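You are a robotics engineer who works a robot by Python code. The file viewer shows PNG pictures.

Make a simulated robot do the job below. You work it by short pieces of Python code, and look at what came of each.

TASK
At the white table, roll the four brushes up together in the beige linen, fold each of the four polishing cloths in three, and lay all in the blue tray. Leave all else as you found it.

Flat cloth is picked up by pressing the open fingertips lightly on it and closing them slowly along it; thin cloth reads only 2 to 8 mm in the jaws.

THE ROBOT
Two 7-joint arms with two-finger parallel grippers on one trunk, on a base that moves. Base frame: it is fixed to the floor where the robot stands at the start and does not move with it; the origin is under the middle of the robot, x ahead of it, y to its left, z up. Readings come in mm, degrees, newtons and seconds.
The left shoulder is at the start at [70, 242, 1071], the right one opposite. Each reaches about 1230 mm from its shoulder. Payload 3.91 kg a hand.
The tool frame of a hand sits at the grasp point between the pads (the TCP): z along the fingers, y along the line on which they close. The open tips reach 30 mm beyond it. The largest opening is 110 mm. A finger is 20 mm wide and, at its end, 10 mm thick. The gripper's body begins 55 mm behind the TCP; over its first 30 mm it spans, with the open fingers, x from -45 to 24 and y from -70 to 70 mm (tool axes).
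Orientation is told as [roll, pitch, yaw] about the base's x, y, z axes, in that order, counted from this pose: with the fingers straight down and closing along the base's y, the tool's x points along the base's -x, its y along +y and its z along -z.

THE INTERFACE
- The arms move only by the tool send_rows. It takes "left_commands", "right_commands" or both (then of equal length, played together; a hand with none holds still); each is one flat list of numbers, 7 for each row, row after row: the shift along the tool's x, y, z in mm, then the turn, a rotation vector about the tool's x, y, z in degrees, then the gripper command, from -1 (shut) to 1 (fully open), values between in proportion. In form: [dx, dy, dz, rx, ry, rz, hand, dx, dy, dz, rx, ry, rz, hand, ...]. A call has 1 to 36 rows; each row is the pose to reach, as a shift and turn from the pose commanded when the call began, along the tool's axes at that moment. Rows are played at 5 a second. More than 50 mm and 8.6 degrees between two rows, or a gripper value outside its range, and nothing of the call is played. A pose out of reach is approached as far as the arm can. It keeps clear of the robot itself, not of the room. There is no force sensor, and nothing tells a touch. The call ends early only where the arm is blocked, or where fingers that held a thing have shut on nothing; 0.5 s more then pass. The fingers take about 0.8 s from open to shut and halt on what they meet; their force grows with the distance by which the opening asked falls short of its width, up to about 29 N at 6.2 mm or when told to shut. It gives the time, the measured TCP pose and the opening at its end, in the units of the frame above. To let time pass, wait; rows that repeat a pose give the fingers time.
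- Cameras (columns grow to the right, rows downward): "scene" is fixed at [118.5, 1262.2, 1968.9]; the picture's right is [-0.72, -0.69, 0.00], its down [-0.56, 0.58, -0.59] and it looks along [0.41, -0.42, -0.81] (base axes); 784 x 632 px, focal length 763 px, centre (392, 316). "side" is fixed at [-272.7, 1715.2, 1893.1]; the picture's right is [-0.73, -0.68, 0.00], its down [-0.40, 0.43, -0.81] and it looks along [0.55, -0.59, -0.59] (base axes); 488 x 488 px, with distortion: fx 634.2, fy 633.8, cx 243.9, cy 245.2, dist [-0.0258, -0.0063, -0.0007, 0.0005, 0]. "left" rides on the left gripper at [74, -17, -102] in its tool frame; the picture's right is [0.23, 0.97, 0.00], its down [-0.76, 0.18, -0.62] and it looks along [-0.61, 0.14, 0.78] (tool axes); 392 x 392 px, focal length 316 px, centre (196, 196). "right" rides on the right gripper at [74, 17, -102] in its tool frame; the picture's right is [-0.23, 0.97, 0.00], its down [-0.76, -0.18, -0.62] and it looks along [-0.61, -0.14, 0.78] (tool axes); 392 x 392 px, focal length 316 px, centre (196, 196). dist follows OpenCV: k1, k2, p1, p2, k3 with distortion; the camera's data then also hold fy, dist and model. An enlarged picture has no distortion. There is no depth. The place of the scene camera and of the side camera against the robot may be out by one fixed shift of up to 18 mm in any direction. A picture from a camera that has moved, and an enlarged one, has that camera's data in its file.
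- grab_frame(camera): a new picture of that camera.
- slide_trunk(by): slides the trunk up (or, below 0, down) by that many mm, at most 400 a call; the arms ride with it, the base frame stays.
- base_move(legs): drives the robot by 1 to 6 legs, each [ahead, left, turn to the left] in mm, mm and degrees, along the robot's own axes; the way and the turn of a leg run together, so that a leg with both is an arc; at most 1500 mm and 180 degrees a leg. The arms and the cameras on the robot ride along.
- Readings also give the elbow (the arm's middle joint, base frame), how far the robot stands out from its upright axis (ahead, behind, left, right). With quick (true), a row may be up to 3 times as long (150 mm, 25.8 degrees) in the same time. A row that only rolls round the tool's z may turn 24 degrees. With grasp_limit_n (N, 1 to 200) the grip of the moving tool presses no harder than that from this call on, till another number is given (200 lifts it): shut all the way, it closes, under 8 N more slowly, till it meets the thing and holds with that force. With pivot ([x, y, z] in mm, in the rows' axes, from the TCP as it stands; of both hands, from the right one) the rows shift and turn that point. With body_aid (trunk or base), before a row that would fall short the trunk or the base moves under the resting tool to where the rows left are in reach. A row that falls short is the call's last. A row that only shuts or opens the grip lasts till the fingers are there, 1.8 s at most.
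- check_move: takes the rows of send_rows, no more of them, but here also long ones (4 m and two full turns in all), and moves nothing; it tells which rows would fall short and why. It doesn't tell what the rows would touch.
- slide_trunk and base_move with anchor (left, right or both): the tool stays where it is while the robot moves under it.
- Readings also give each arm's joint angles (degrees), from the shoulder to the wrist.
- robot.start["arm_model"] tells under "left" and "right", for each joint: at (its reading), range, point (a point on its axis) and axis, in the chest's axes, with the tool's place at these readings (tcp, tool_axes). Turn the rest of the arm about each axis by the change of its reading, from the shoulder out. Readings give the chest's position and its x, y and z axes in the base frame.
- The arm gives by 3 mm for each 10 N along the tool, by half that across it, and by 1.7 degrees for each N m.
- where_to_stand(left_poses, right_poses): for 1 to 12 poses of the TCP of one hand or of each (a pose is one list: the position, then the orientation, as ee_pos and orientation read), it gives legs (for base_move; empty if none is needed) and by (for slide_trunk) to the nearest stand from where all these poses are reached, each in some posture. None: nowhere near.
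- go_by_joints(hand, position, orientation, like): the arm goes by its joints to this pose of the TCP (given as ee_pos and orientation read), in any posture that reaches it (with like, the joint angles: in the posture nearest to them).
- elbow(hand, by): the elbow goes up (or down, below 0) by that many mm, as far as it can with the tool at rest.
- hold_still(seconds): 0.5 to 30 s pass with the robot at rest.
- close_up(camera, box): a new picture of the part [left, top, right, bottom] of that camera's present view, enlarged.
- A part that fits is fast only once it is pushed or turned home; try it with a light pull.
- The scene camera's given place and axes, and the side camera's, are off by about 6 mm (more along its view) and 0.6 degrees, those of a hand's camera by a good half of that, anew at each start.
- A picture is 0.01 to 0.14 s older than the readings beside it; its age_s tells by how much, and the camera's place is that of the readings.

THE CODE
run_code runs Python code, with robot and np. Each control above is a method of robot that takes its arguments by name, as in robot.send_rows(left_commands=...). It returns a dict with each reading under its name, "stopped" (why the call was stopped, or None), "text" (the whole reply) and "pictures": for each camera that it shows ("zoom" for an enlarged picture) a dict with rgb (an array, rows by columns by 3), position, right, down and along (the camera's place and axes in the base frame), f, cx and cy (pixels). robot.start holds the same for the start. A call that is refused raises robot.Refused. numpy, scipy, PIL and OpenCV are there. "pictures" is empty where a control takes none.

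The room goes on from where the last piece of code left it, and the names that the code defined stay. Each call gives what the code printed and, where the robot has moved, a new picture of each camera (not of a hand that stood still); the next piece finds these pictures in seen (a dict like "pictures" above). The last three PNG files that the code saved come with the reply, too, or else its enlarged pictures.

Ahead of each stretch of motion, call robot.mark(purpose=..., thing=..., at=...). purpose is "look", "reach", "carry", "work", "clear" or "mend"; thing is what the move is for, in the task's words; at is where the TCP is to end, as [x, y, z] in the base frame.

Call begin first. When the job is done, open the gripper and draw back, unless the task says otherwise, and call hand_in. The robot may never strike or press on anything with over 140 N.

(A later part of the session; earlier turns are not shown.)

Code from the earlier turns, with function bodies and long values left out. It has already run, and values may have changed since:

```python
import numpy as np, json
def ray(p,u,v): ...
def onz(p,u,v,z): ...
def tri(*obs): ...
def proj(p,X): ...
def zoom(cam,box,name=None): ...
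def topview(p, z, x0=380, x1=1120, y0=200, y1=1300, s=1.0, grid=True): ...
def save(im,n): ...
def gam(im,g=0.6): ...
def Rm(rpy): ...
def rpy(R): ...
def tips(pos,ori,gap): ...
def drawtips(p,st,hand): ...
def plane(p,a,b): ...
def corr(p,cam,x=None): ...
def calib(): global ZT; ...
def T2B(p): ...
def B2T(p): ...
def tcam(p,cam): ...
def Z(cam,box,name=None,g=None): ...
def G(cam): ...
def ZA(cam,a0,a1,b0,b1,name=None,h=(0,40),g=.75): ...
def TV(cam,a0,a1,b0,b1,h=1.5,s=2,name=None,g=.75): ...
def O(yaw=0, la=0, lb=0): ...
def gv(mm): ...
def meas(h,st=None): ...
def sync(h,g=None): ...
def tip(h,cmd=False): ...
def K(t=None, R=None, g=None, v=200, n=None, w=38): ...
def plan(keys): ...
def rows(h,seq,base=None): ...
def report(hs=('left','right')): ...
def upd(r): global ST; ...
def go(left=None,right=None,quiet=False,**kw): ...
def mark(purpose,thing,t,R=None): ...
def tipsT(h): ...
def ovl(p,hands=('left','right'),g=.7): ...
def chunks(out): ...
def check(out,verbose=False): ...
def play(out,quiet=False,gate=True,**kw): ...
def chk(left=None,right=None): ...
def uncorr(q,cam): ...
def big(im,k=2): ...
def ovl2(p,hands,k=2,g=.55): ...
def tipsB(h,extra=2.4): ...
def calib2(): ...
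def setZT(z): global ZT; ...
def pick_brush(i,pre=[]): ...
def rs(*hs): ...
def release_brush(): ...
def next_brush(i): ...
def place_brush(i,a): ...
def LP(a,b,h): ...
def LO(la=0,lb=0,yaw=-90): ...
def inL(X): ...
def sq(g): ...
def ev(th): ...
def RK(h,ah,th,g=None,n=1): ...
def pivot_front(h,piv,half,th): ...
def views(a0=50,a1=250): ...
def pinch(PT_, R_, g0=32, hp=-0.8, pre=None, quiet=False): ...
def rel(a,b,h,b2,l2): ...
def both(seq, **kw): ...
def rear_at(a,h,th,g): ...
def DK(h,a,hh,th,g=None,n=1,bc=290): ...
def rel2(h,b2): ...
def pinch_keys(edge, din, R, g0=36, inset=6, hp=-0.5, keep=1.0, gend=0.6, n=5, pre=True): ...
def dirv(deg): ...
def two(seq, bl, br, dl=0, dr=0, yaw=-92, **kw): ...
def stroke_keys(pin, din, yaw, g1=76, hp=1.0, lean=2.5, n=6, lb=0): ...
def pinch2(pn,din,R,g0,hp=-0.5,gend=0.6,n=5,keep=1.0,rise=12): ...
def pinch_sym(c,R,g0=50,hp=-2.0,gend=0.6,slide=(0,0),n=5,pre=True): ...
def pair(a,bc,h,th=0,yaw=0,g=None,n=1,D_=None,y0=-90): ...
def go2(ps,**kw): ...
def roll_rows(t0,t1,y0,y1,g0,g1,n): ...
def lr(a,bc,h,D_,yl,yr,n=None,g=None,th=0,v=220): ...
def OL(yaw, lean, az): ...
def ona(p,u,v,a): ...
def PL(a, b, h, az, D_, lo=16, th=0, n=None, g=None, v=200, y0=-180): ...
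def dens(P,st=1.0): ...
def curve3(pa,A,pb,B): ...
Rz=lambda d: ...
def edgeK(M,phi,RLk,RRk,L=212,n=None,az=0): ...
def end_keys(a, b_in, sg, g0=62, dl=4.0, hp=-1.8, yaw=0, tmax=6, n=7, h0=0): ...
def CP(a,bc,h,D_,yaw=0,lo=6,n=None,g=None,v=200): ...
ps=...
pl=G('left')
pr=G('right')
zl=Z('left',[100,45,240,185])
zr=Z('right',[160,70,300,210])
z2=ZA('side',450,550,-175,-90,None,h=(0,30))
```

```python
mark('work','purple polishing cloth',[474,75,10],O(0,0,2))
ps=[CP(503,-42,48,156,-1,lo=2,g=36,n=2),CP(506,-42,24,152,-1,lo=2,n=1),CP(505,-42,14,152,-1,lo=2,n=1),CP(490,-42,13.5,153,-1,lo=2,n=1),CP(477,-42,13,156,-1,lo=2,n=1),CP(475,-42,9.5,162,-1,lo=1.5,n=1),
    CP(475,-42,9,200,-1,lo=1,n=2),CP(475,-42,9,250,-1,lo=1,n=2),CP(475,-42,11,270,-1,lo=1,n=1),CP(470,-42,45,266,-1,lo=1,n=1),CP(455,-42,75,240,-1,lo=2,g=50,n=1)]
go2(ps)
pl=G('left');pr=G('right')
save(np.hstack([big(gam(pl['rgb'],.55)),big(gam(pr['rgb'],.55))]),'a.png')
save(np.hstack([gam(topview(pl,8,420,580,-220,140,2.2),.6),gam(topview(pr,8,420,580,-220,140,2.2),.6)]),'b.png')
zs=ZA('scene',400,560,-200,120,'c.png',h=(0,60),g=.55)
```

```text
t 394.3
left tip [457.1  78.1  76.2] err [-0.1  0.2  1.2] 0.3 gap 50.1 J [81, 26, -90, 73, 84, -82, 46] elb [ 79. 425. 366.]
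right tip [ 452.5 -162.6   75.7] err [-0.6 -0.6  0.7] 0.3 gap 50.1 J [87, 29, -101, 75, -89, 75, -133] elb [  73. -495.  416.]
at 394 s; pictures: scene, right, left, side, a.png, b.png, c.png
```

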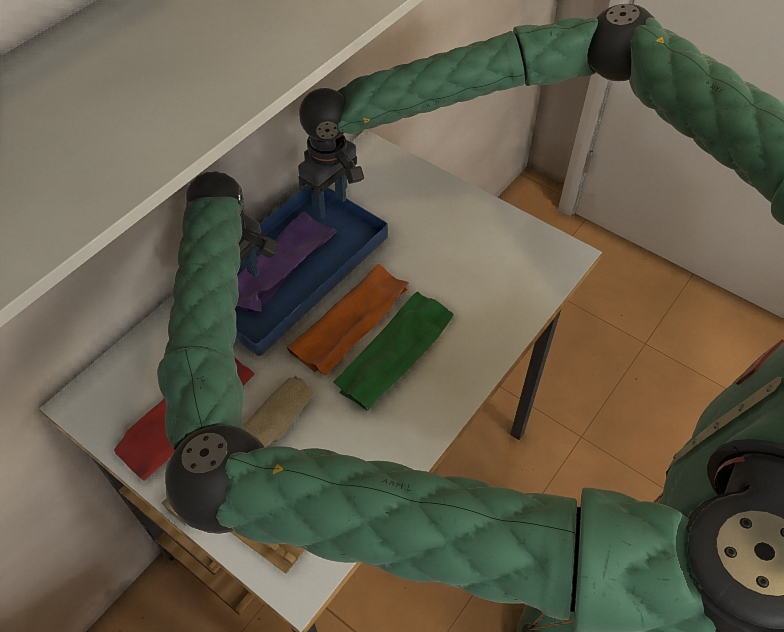

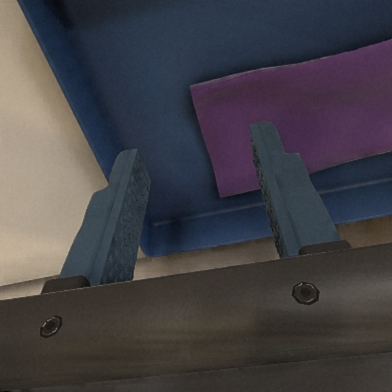

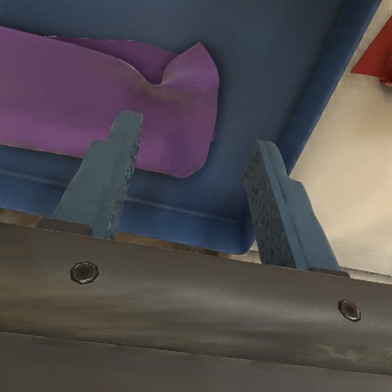

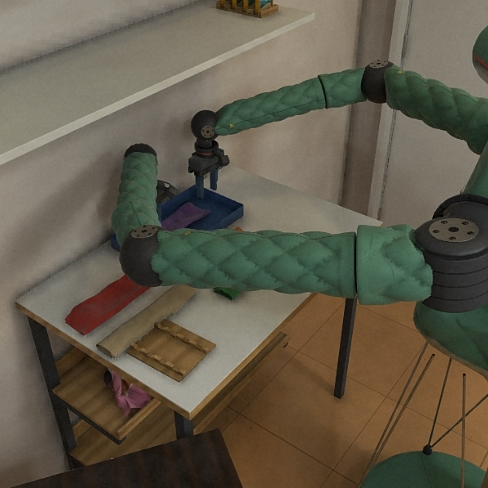

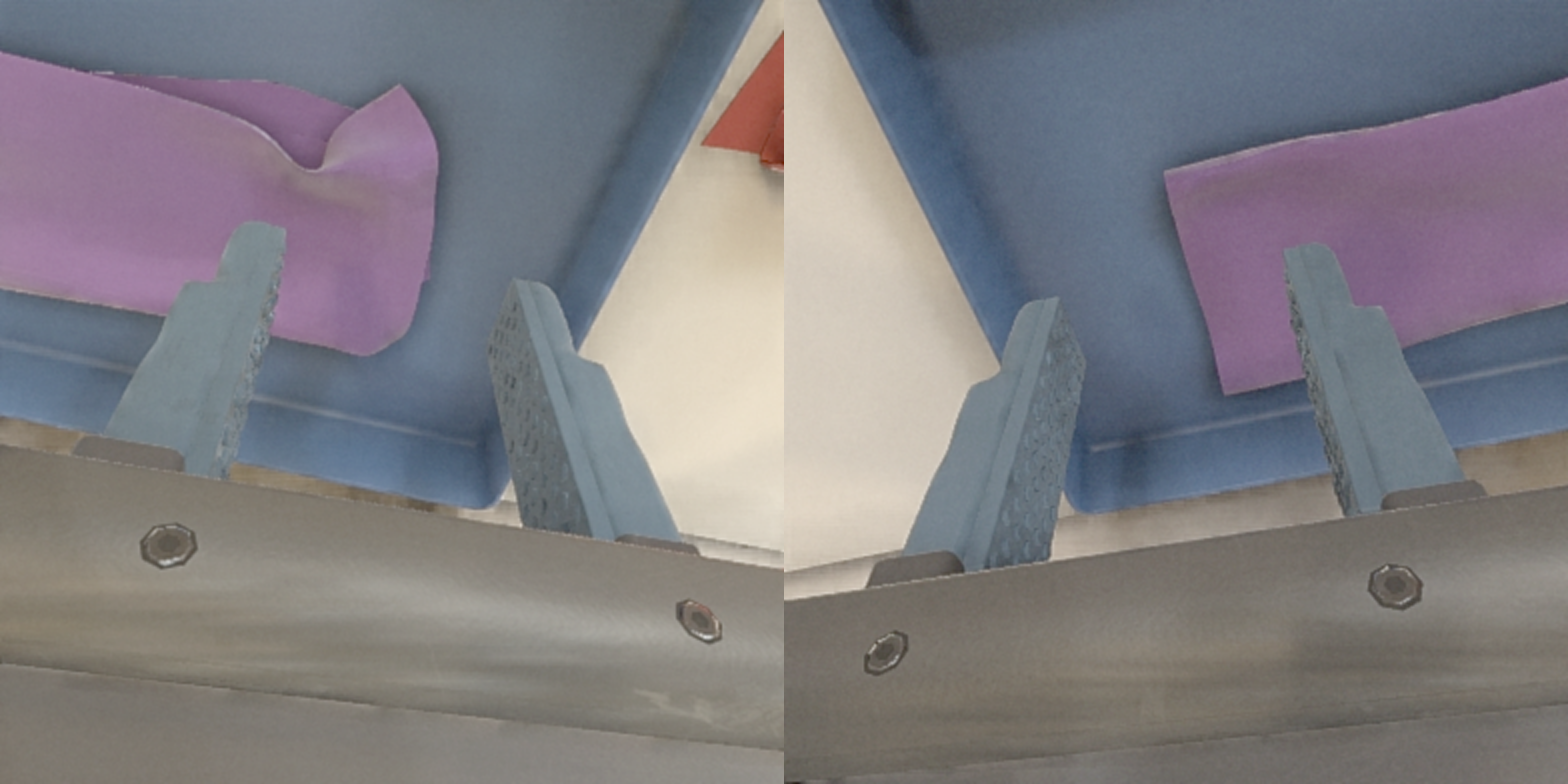

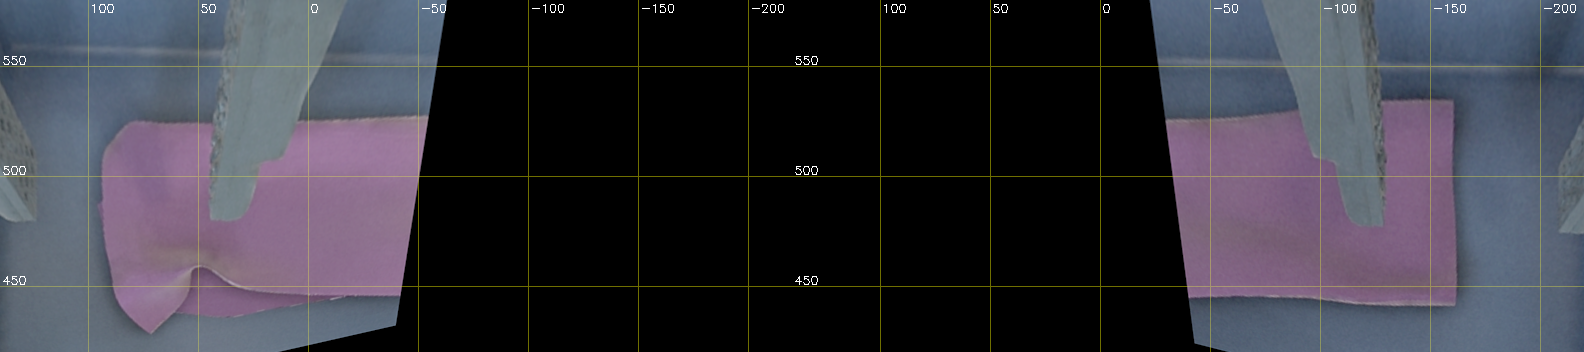

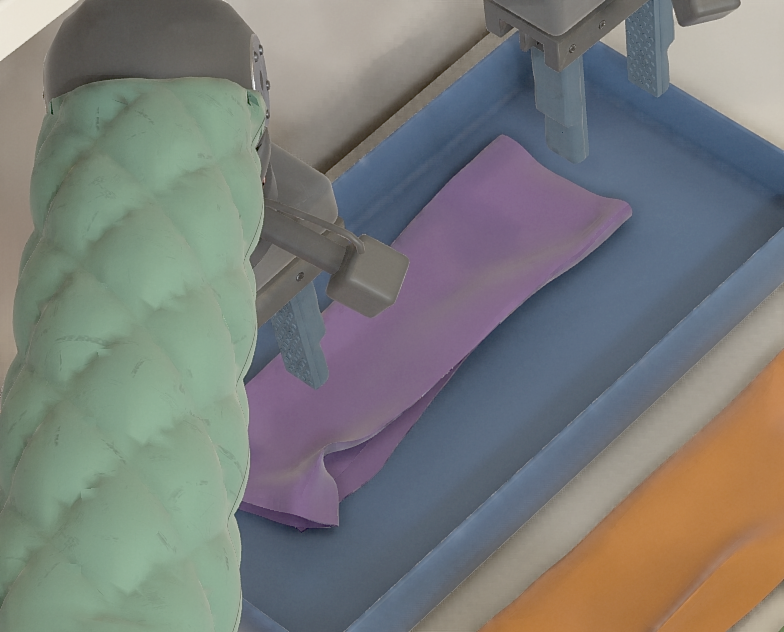

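```python
rs()
mark('reach','orange polishing cloth',[293,82,45],O(0,0,3))
go(left=[K([350,82,82],O(-1,0,3),g=58,v=240),K([294,82,48],O(-2,0,3),g=62)],right=[K([345,-135,82],O(-1,0,-3),g=58,v=240),K([288,-120,48],O(-2,0,-3),g=62)])
pl=G('left');pr=G('right')
save(np.hstack([big(gam(pl['rgb'],.55)),big(gam(pr['rgb'],.55))]),'a.png')
save(np.hstack([gam(topview(pl,3,210,370,-20,150,3.5),.6),gam(topview(pr,3,210,370,-200,-30,3.5),.6)]),'b.png')
```

```text
t 395.7
left tip [294.7  82.3  48.2] err [0.6 0.3 0.2] 0.3 gap 62.2 J [78, 37, -92, 99, 80, -79, 61] elb [ 27. 517. 350.]
right tip [ 288.3 -119.7   48.8] err [0.2 0.4 0.8] 0.2 gap 61.9 J [87, 36, -104, 100, -95, 72, -113] elb [  41. -551.  412.]
at 396 s; pictures: scene, right, left, side, a.png, b.png
```

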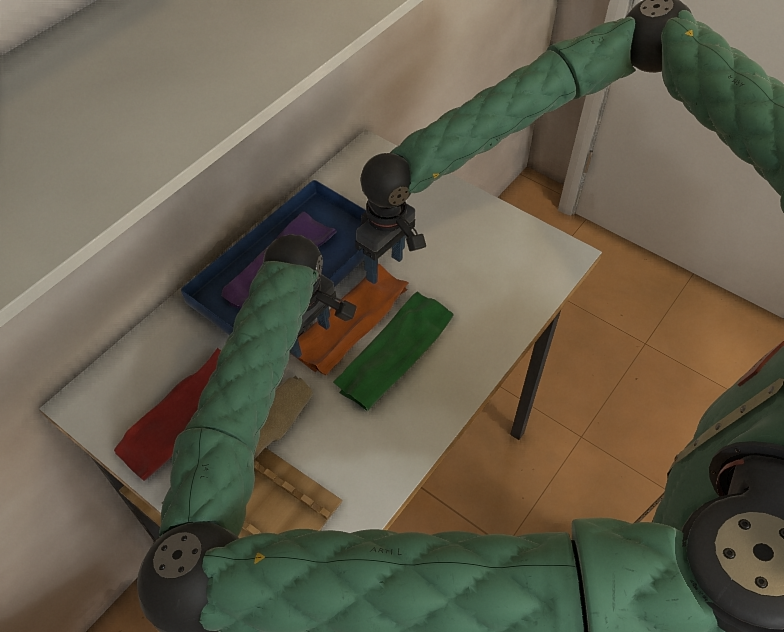

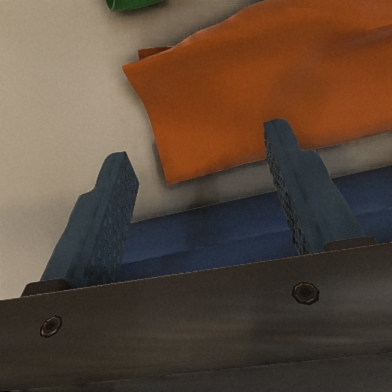

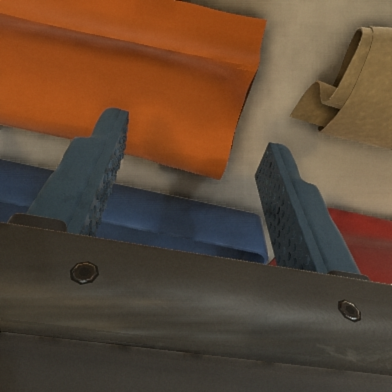

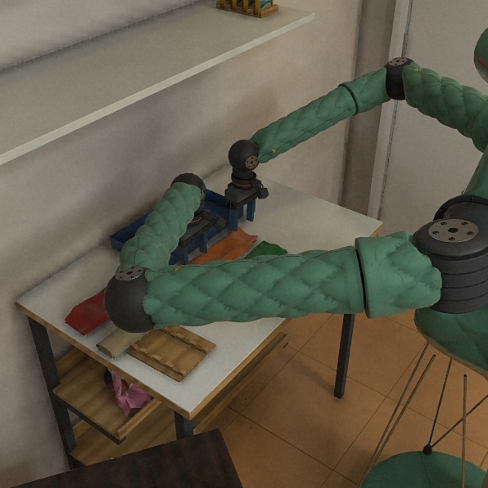

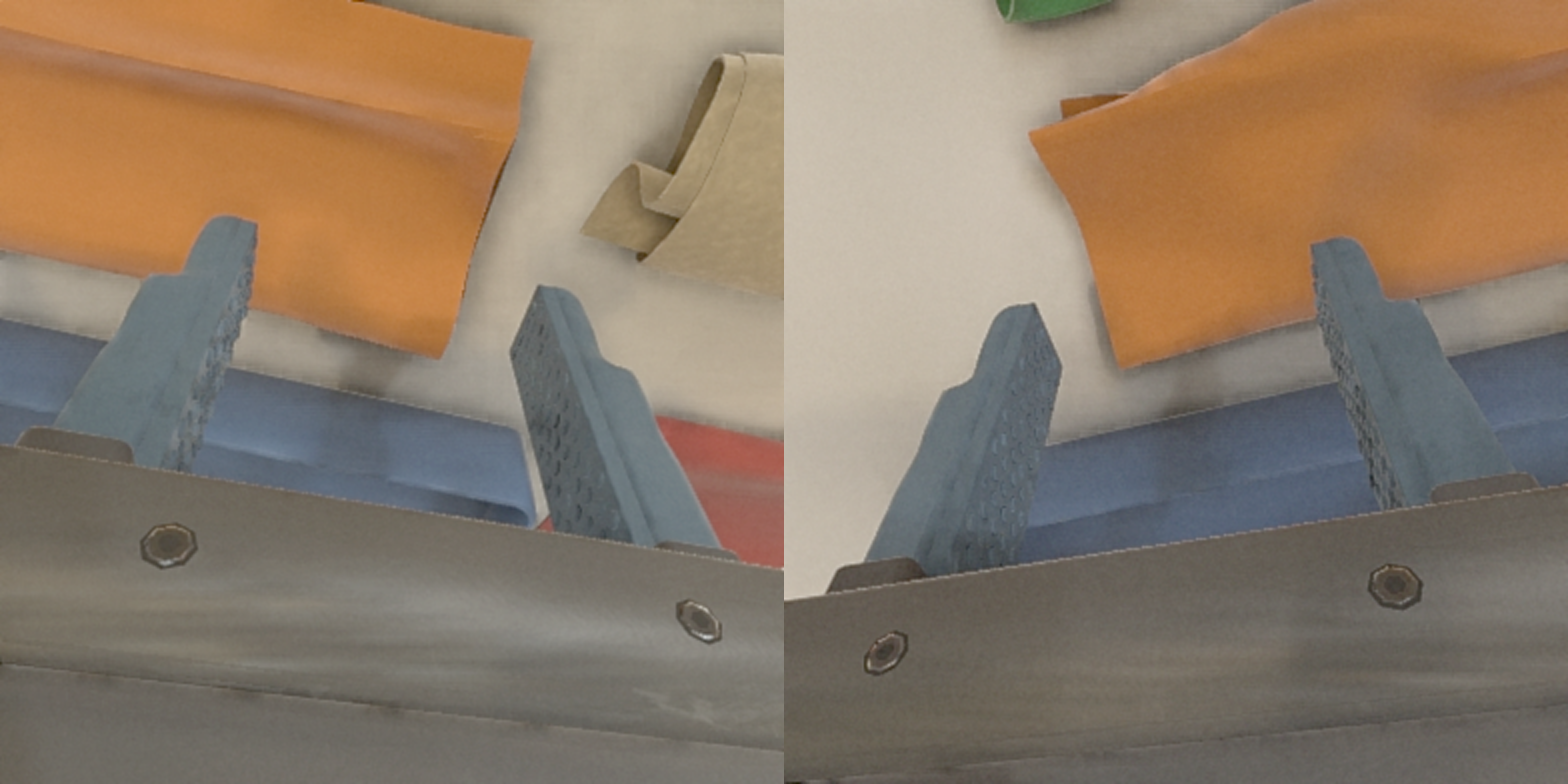

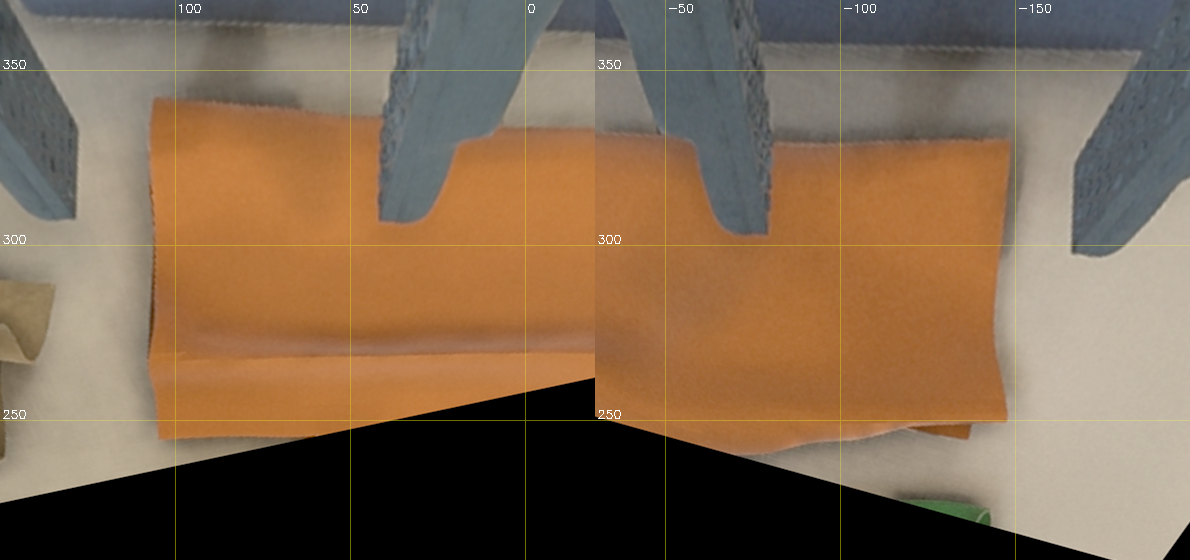

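```python
mark('reach','orange polishing cloth',[292,56,2],O(0,0,6))
go(left=end_keys(292,53,1,g0=58,yaw=-2,hp=-1.8),right=end_keys(287,-88,-1,g0=60,yaw=-2,hp=-1.8))
zl=Z('left',[80,0,330,250]);zr=Z('right',[60,0,310,250])
save(np.hstack([big(gam(zl['rgb'],.55)),big(gam(zr['rgb'],.55))]),'a.png')
zs=ZA('scene',220,360,-150,110,'c.png',h=(0,30),g=.55)
```

```text
t 398.8
left tip [292.2  55.6   2.1] err [ 0.2 -0.   0.1] 0.3 gap 5.0 J [75, 35, -93, 97, 78, -75, 61] elb [ 31. 500. 322.]
right tip [287.2 -89.9   2.5] err [0.4 0.6 0.5] 0.3 gap 5.0 J [83, 34, -105, 98, -96, 67, -113] elb [  50. -532.  384.]
at 399 s; pictures: scene, right, left, side, a.png, c.png
```

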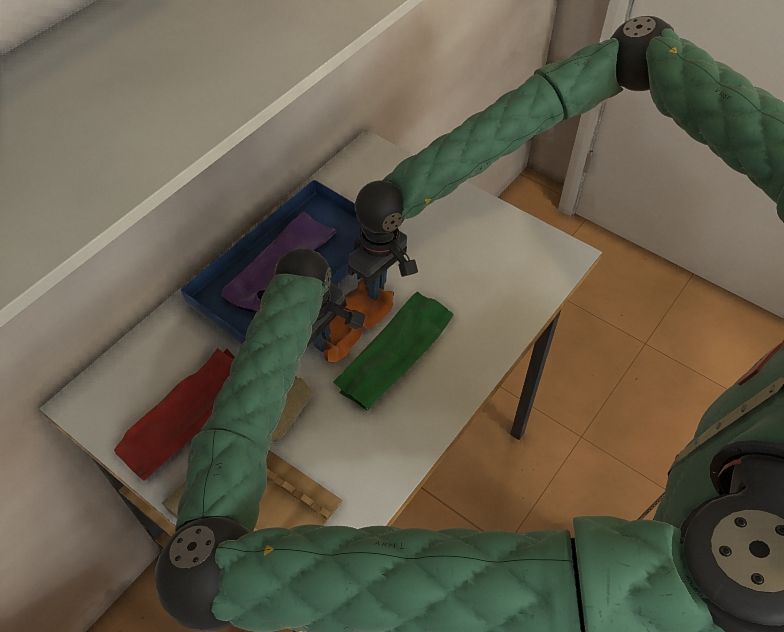

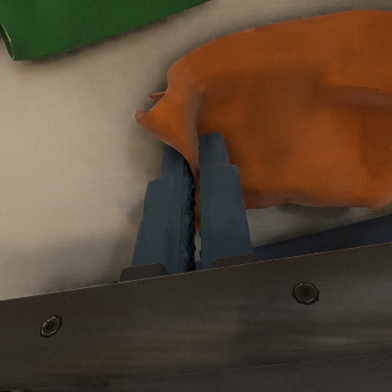

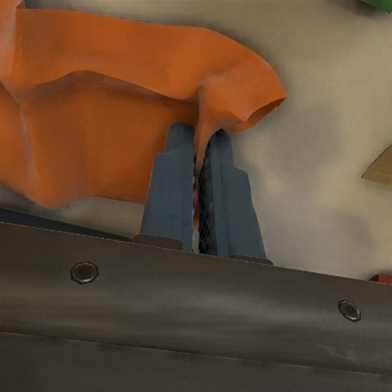

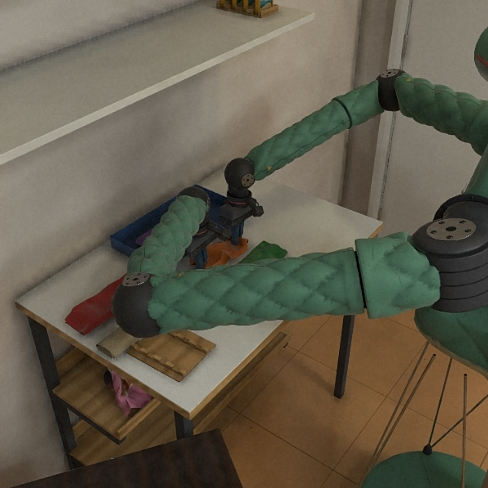

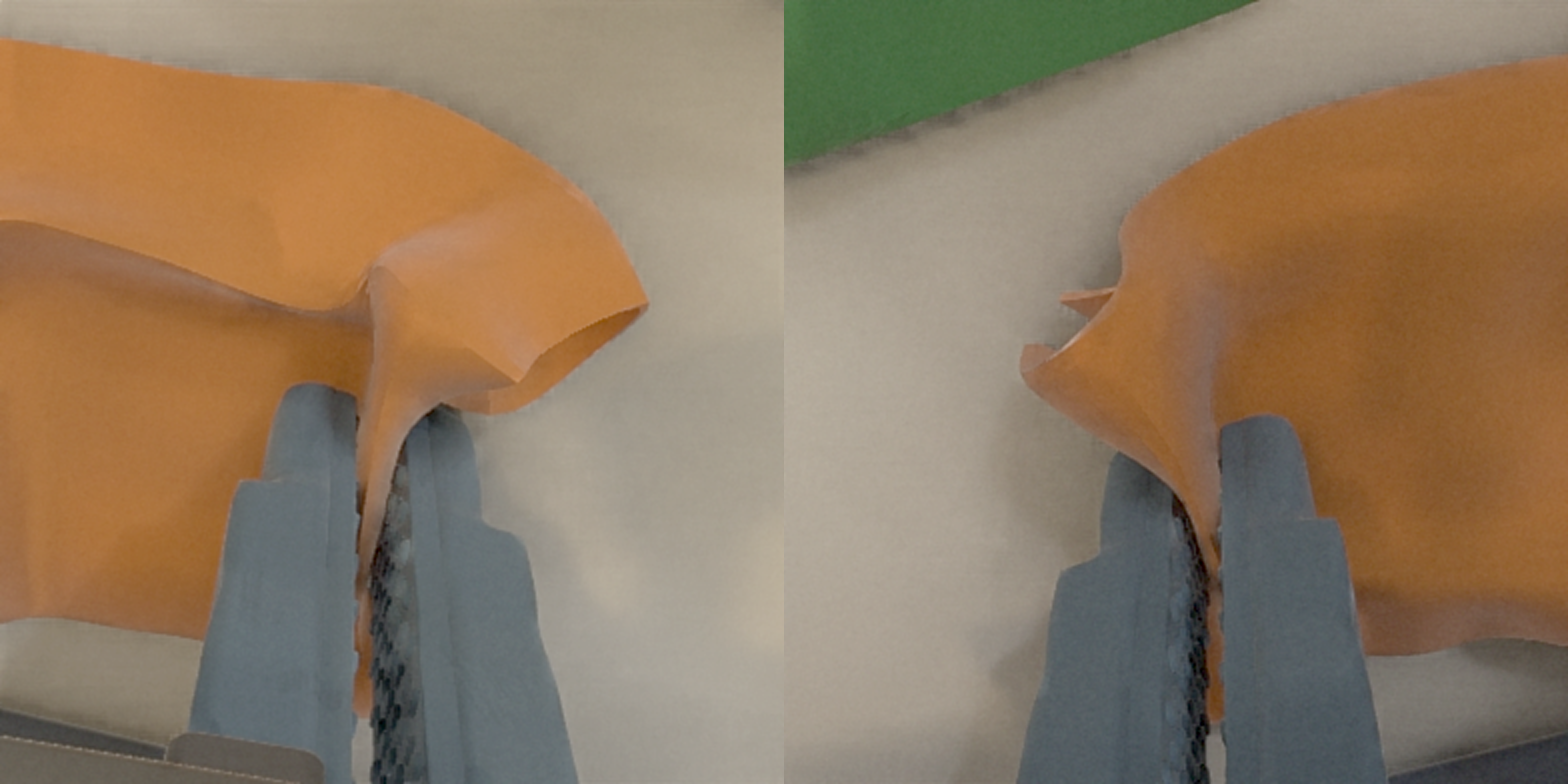

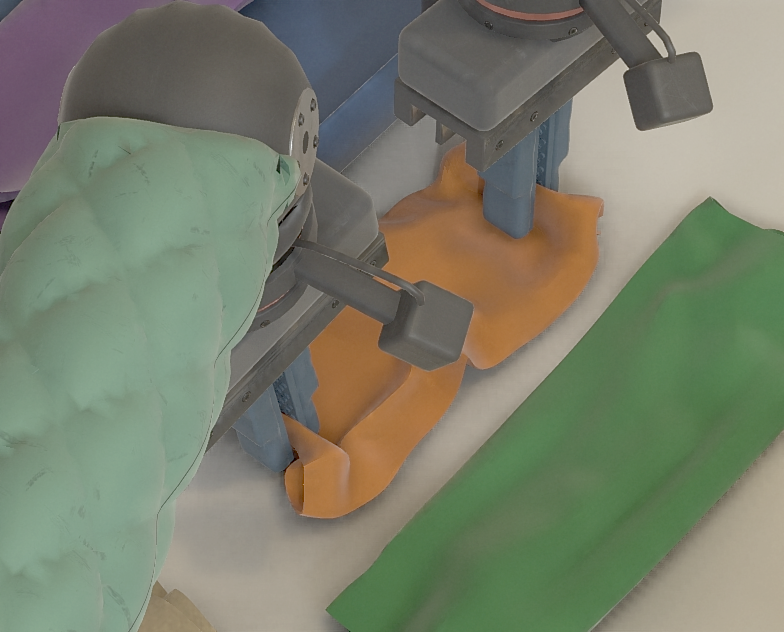

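```python
mark('carry','orange polishing cloth',[500,42,20],O(0,0,6))
go2([CP(289.5,-17.5,14,153,-2,n=2),CP(292,-18,42,164,-2,n=2),CP(300,-20,66,168,-2,n=1)])
pl=G('left');pr=G('right')
save(np.hstack([big(gam(pl['rgb'],.55)),big(gam(pr['rgb'],.55))]),'a.png')
zs=ZA('scene',220,360,-150,110,'c.png',h=(0,70),g=.55)
```

```text
t 400.3
left tip [303.2  64.2  65.6] err [ 0.3  0.2 -0.4] 0.3 gap 5.0 J [78, 36, -91, 98, 82, -78, 60] elb [ 32. 510. 354.]
right tip [ 297.6 -103.6   66.3] err [0.7 0.3 0.3] 0.3 gap 4.8 J [87, 36, -102, 99, -93, 71, -114] elb [  44. -548.  416.]
at 400 s; pictures: scene, right, left, side, a.png, c.png
```

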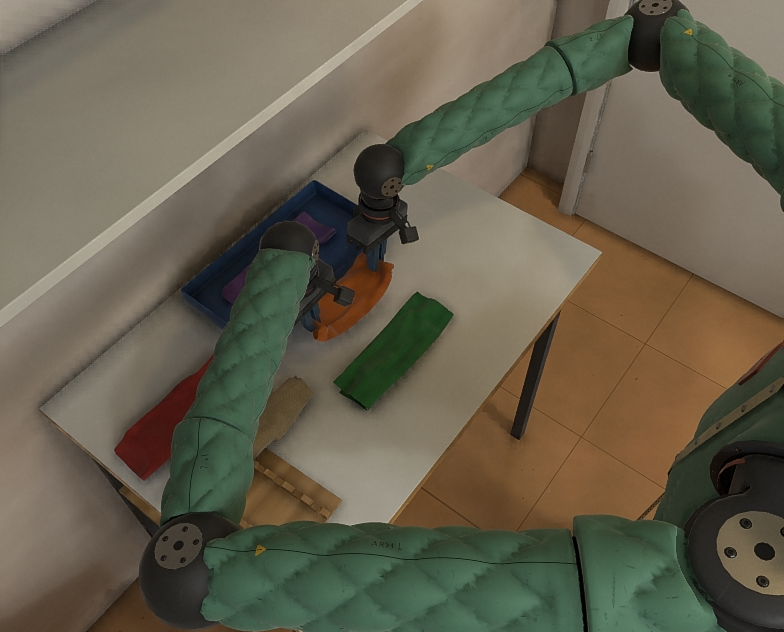

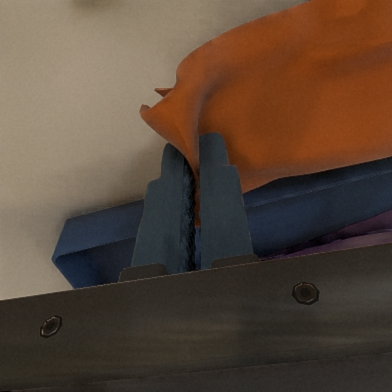

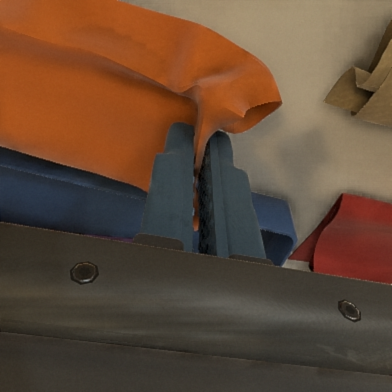

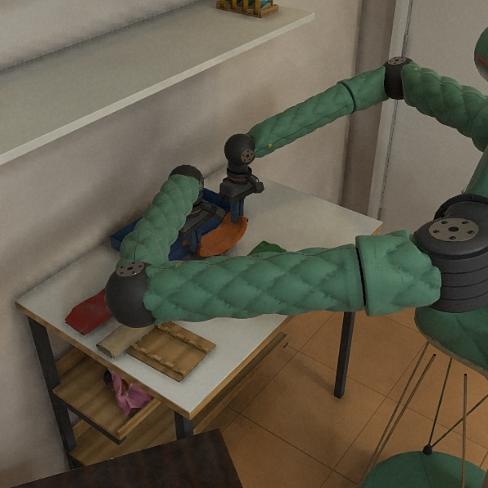

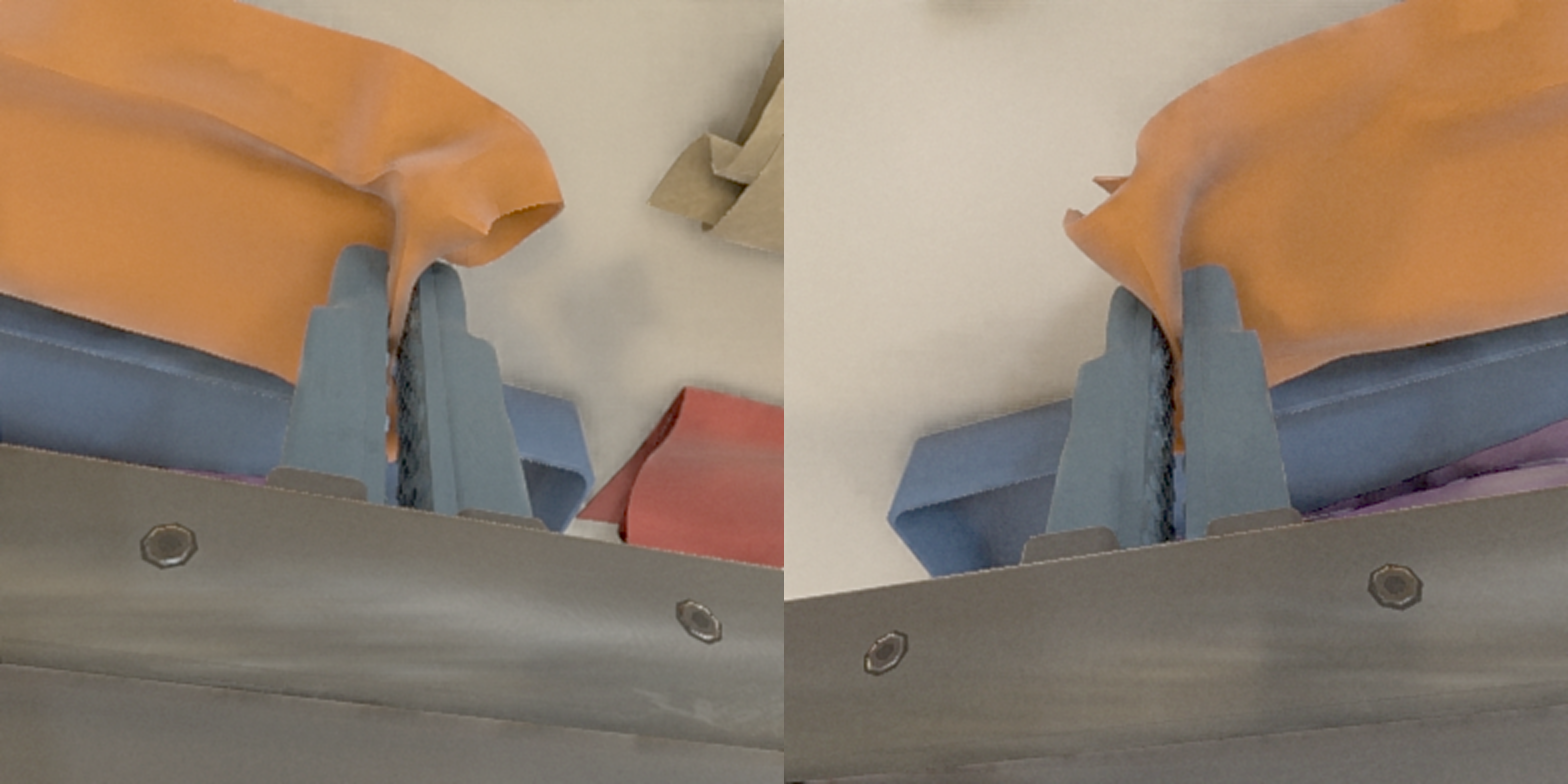

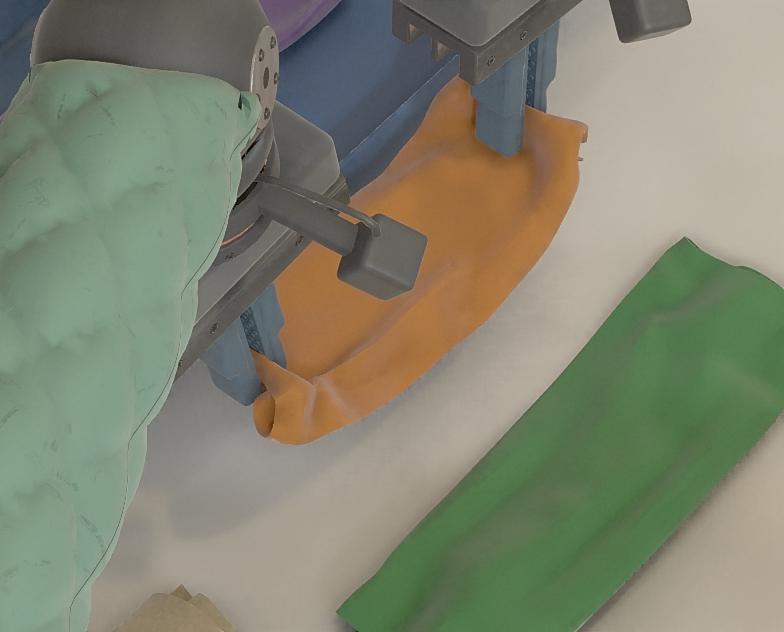

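```python
go2([CP(330,-23,92,171,-2,n=2),CP(420,-30,94,173,-1.5,n=3),CP(470,-35,66,174,-1,n=2),CP(484,-35,42,174,-1,n=1),CP(491,-35,25,175,-1,n=1),CP(493,-35,16,175,-1,lo=4,n=1),CP(494,-35,14,175,-1,lo=3,n=1)])
mark('clear','orange polishing cloth',[494,110,16],O(0,0,1))
ps=[CP(494,-35,14+0.02*g,171+g,-1,lo=2,g=g,n=1) for g in (16,28,40)]+[CP(494,-35,15,226,-1,lo=1,g=44,n=1)]
go2(ps)
pl=G('left');pr=G('right')
save(np.hstack([big(gam(pl['rgb'],.55)),big(gam(pr['rgb'],.55))]),'a.png')
zs=ZA('scene',400,560,-200,120,'c.png',h=(0,60),g=.55)
```

```text
t 403.0
left tip [496.5  52.1  13.2] err [ 1.  -0.4 -0.8] 0.1 gap 5.0 J [78, 19, -90, 60, 84, -78, 40] elb [ 93. 364. 334.]
right tip [ 493.4 -121.6   14.3] err [1.  0.9 0.3] 0.3 gap 5.0 J [83, 22, -101, 63, -88, 72, -138] elb [  96. -426.  378.]
t 404.7
left tip [496.2  78.6  14.2] err [ 0.4  0.6 -0.8] 0.2 gap 44.5 J [78, 20, -92, 61, 83, -79, 40] elb [ 91. 378. 342.]
right tip [ 492.4 -147.9   15.2] err [0.5 0.2 0.2] 0.3 gap 44.0 J [84, 23, -102, 63, -88, 73, -138] elb [  93. -438.  384.]
at 405 s; pictures: scene, right, left, side, a.png, c.png
```

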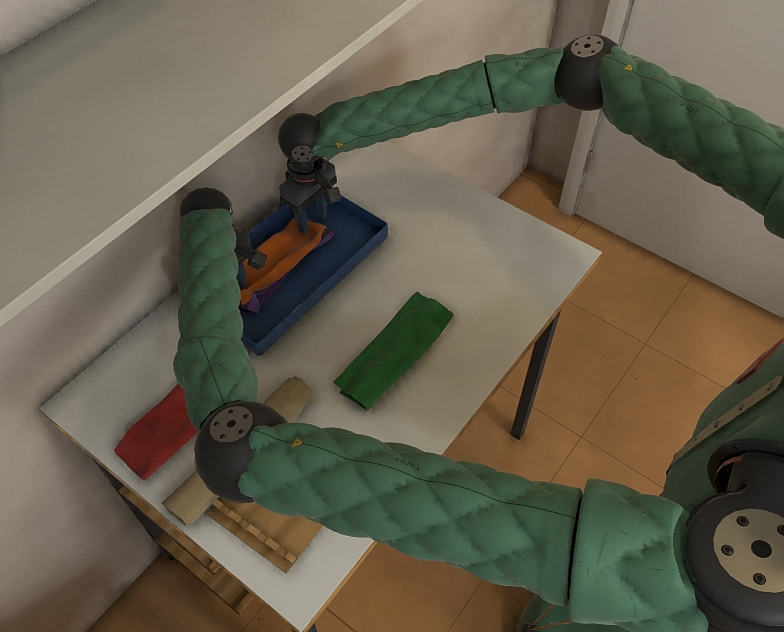

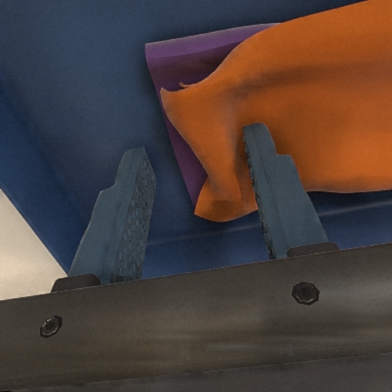

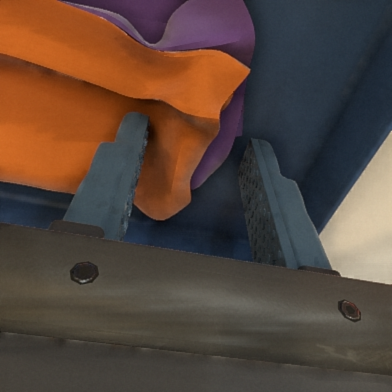

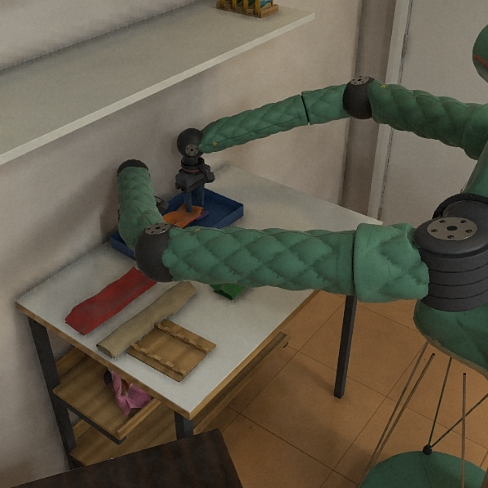

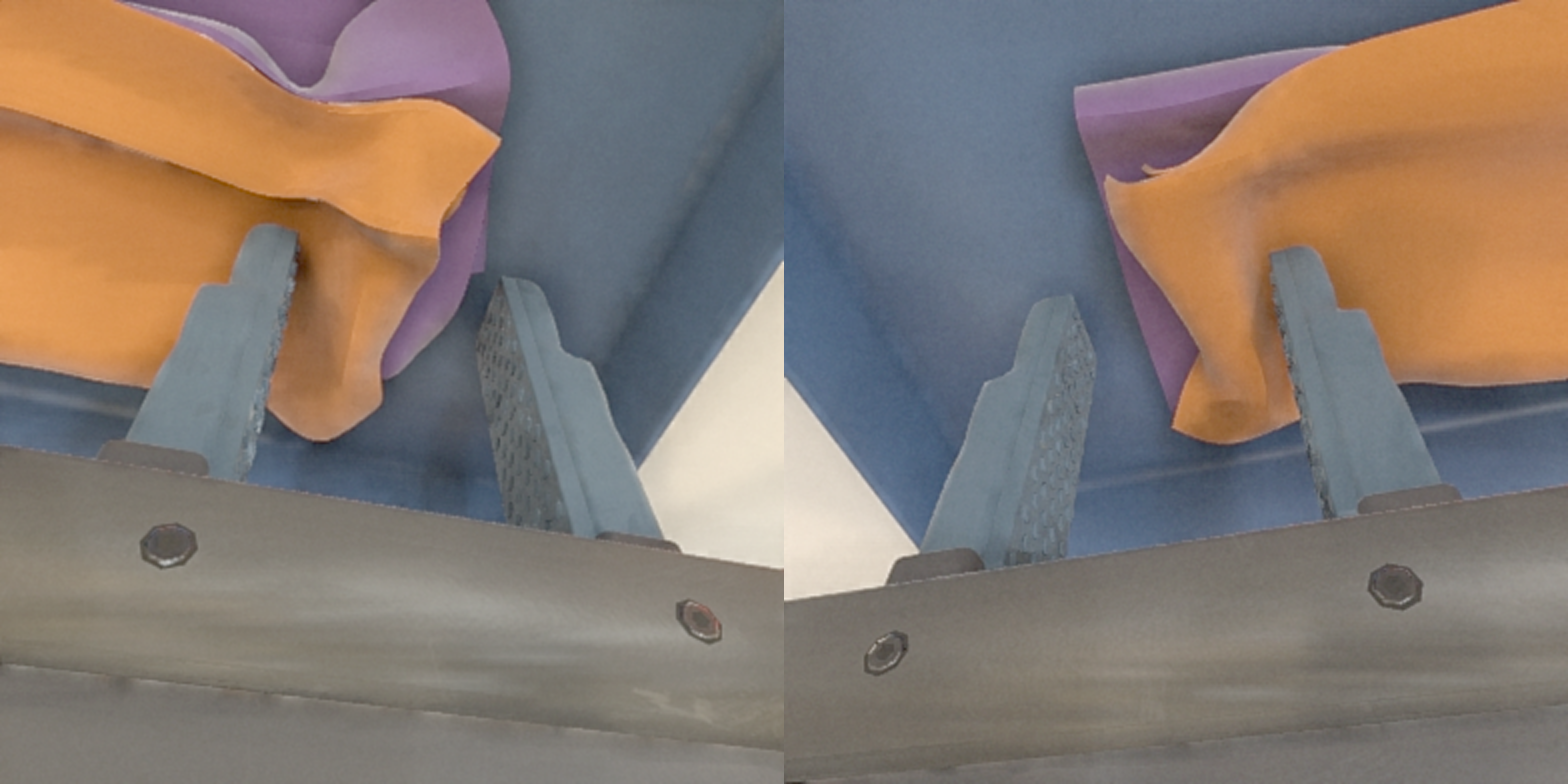

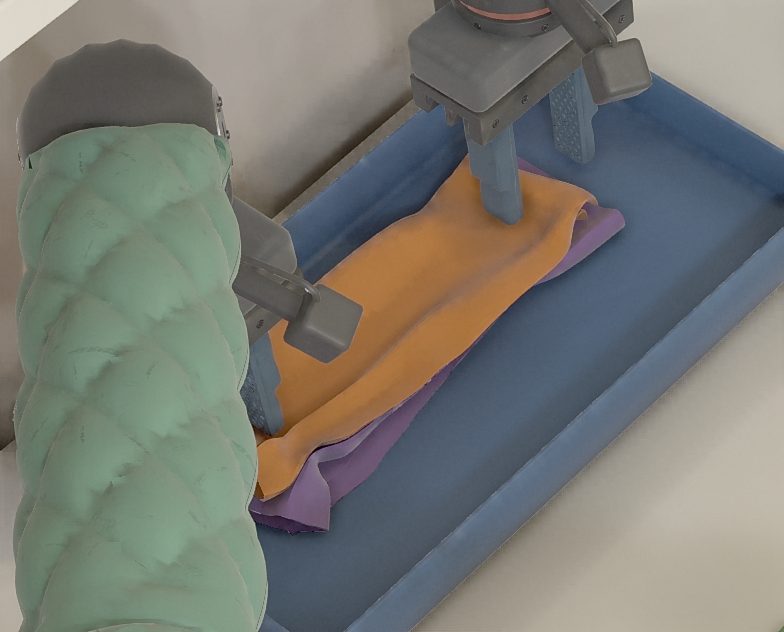

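```python
mark('work','orange polishing cloth',[486,105,13],O(0,0,1))
ps=[CP(492,-35,13.5,240,-1,lo=0,g=38,n=1),CP(489,-35,12.5,256,-1,lo=0,g=30,n=1),CP(487,-35,12.5,272,-1,lo=0,g=22,n=1),CP(486,-35,13,284,-1,lo=0,g=16,n=1),CP(485,-35,24,286,-1,lo=0,g=16,n=1),CP(475,-34,62,270,-1,lo=1,g=22,n=1),CP(450,-33,84,240,-1,lo=2,g=40,n=1)]
go2(ps)
pl=G('left');pr=G('right')
save(np.hstack([big(gam(pl['rgb'],.55)),big(gam(pr['rgb'],.55))]),'a.png')
save(np.hstack([gam(topview(pl,14,420,580,-220,140,2.2),.6),gam(topview(pr,14,420,580,-220,140,2.2),.6)]),'b.png')
zs=ZA('scene',400,560,-200,120,'c.png',h=(0,60),g=.55)
```

```text
t 407.3
left tip [451.5  88.1  84.9] err [-0.5  1.   0.9] 0.2 gap 39.8 J [82, 27, -91, 74, 85, -82, 46] elb [ 76. 435. 376.]
right tip [ 447.2 -152.7   85.3] err [-0.6  0.3  1.3] 0.2 gap 39.8 J [88, 29, -101, 76, -88, 76, -132] elb [  75. -492.  422.]
at 407 s; pictures: scene, right, left, side, a.png, b.png, c.png
```

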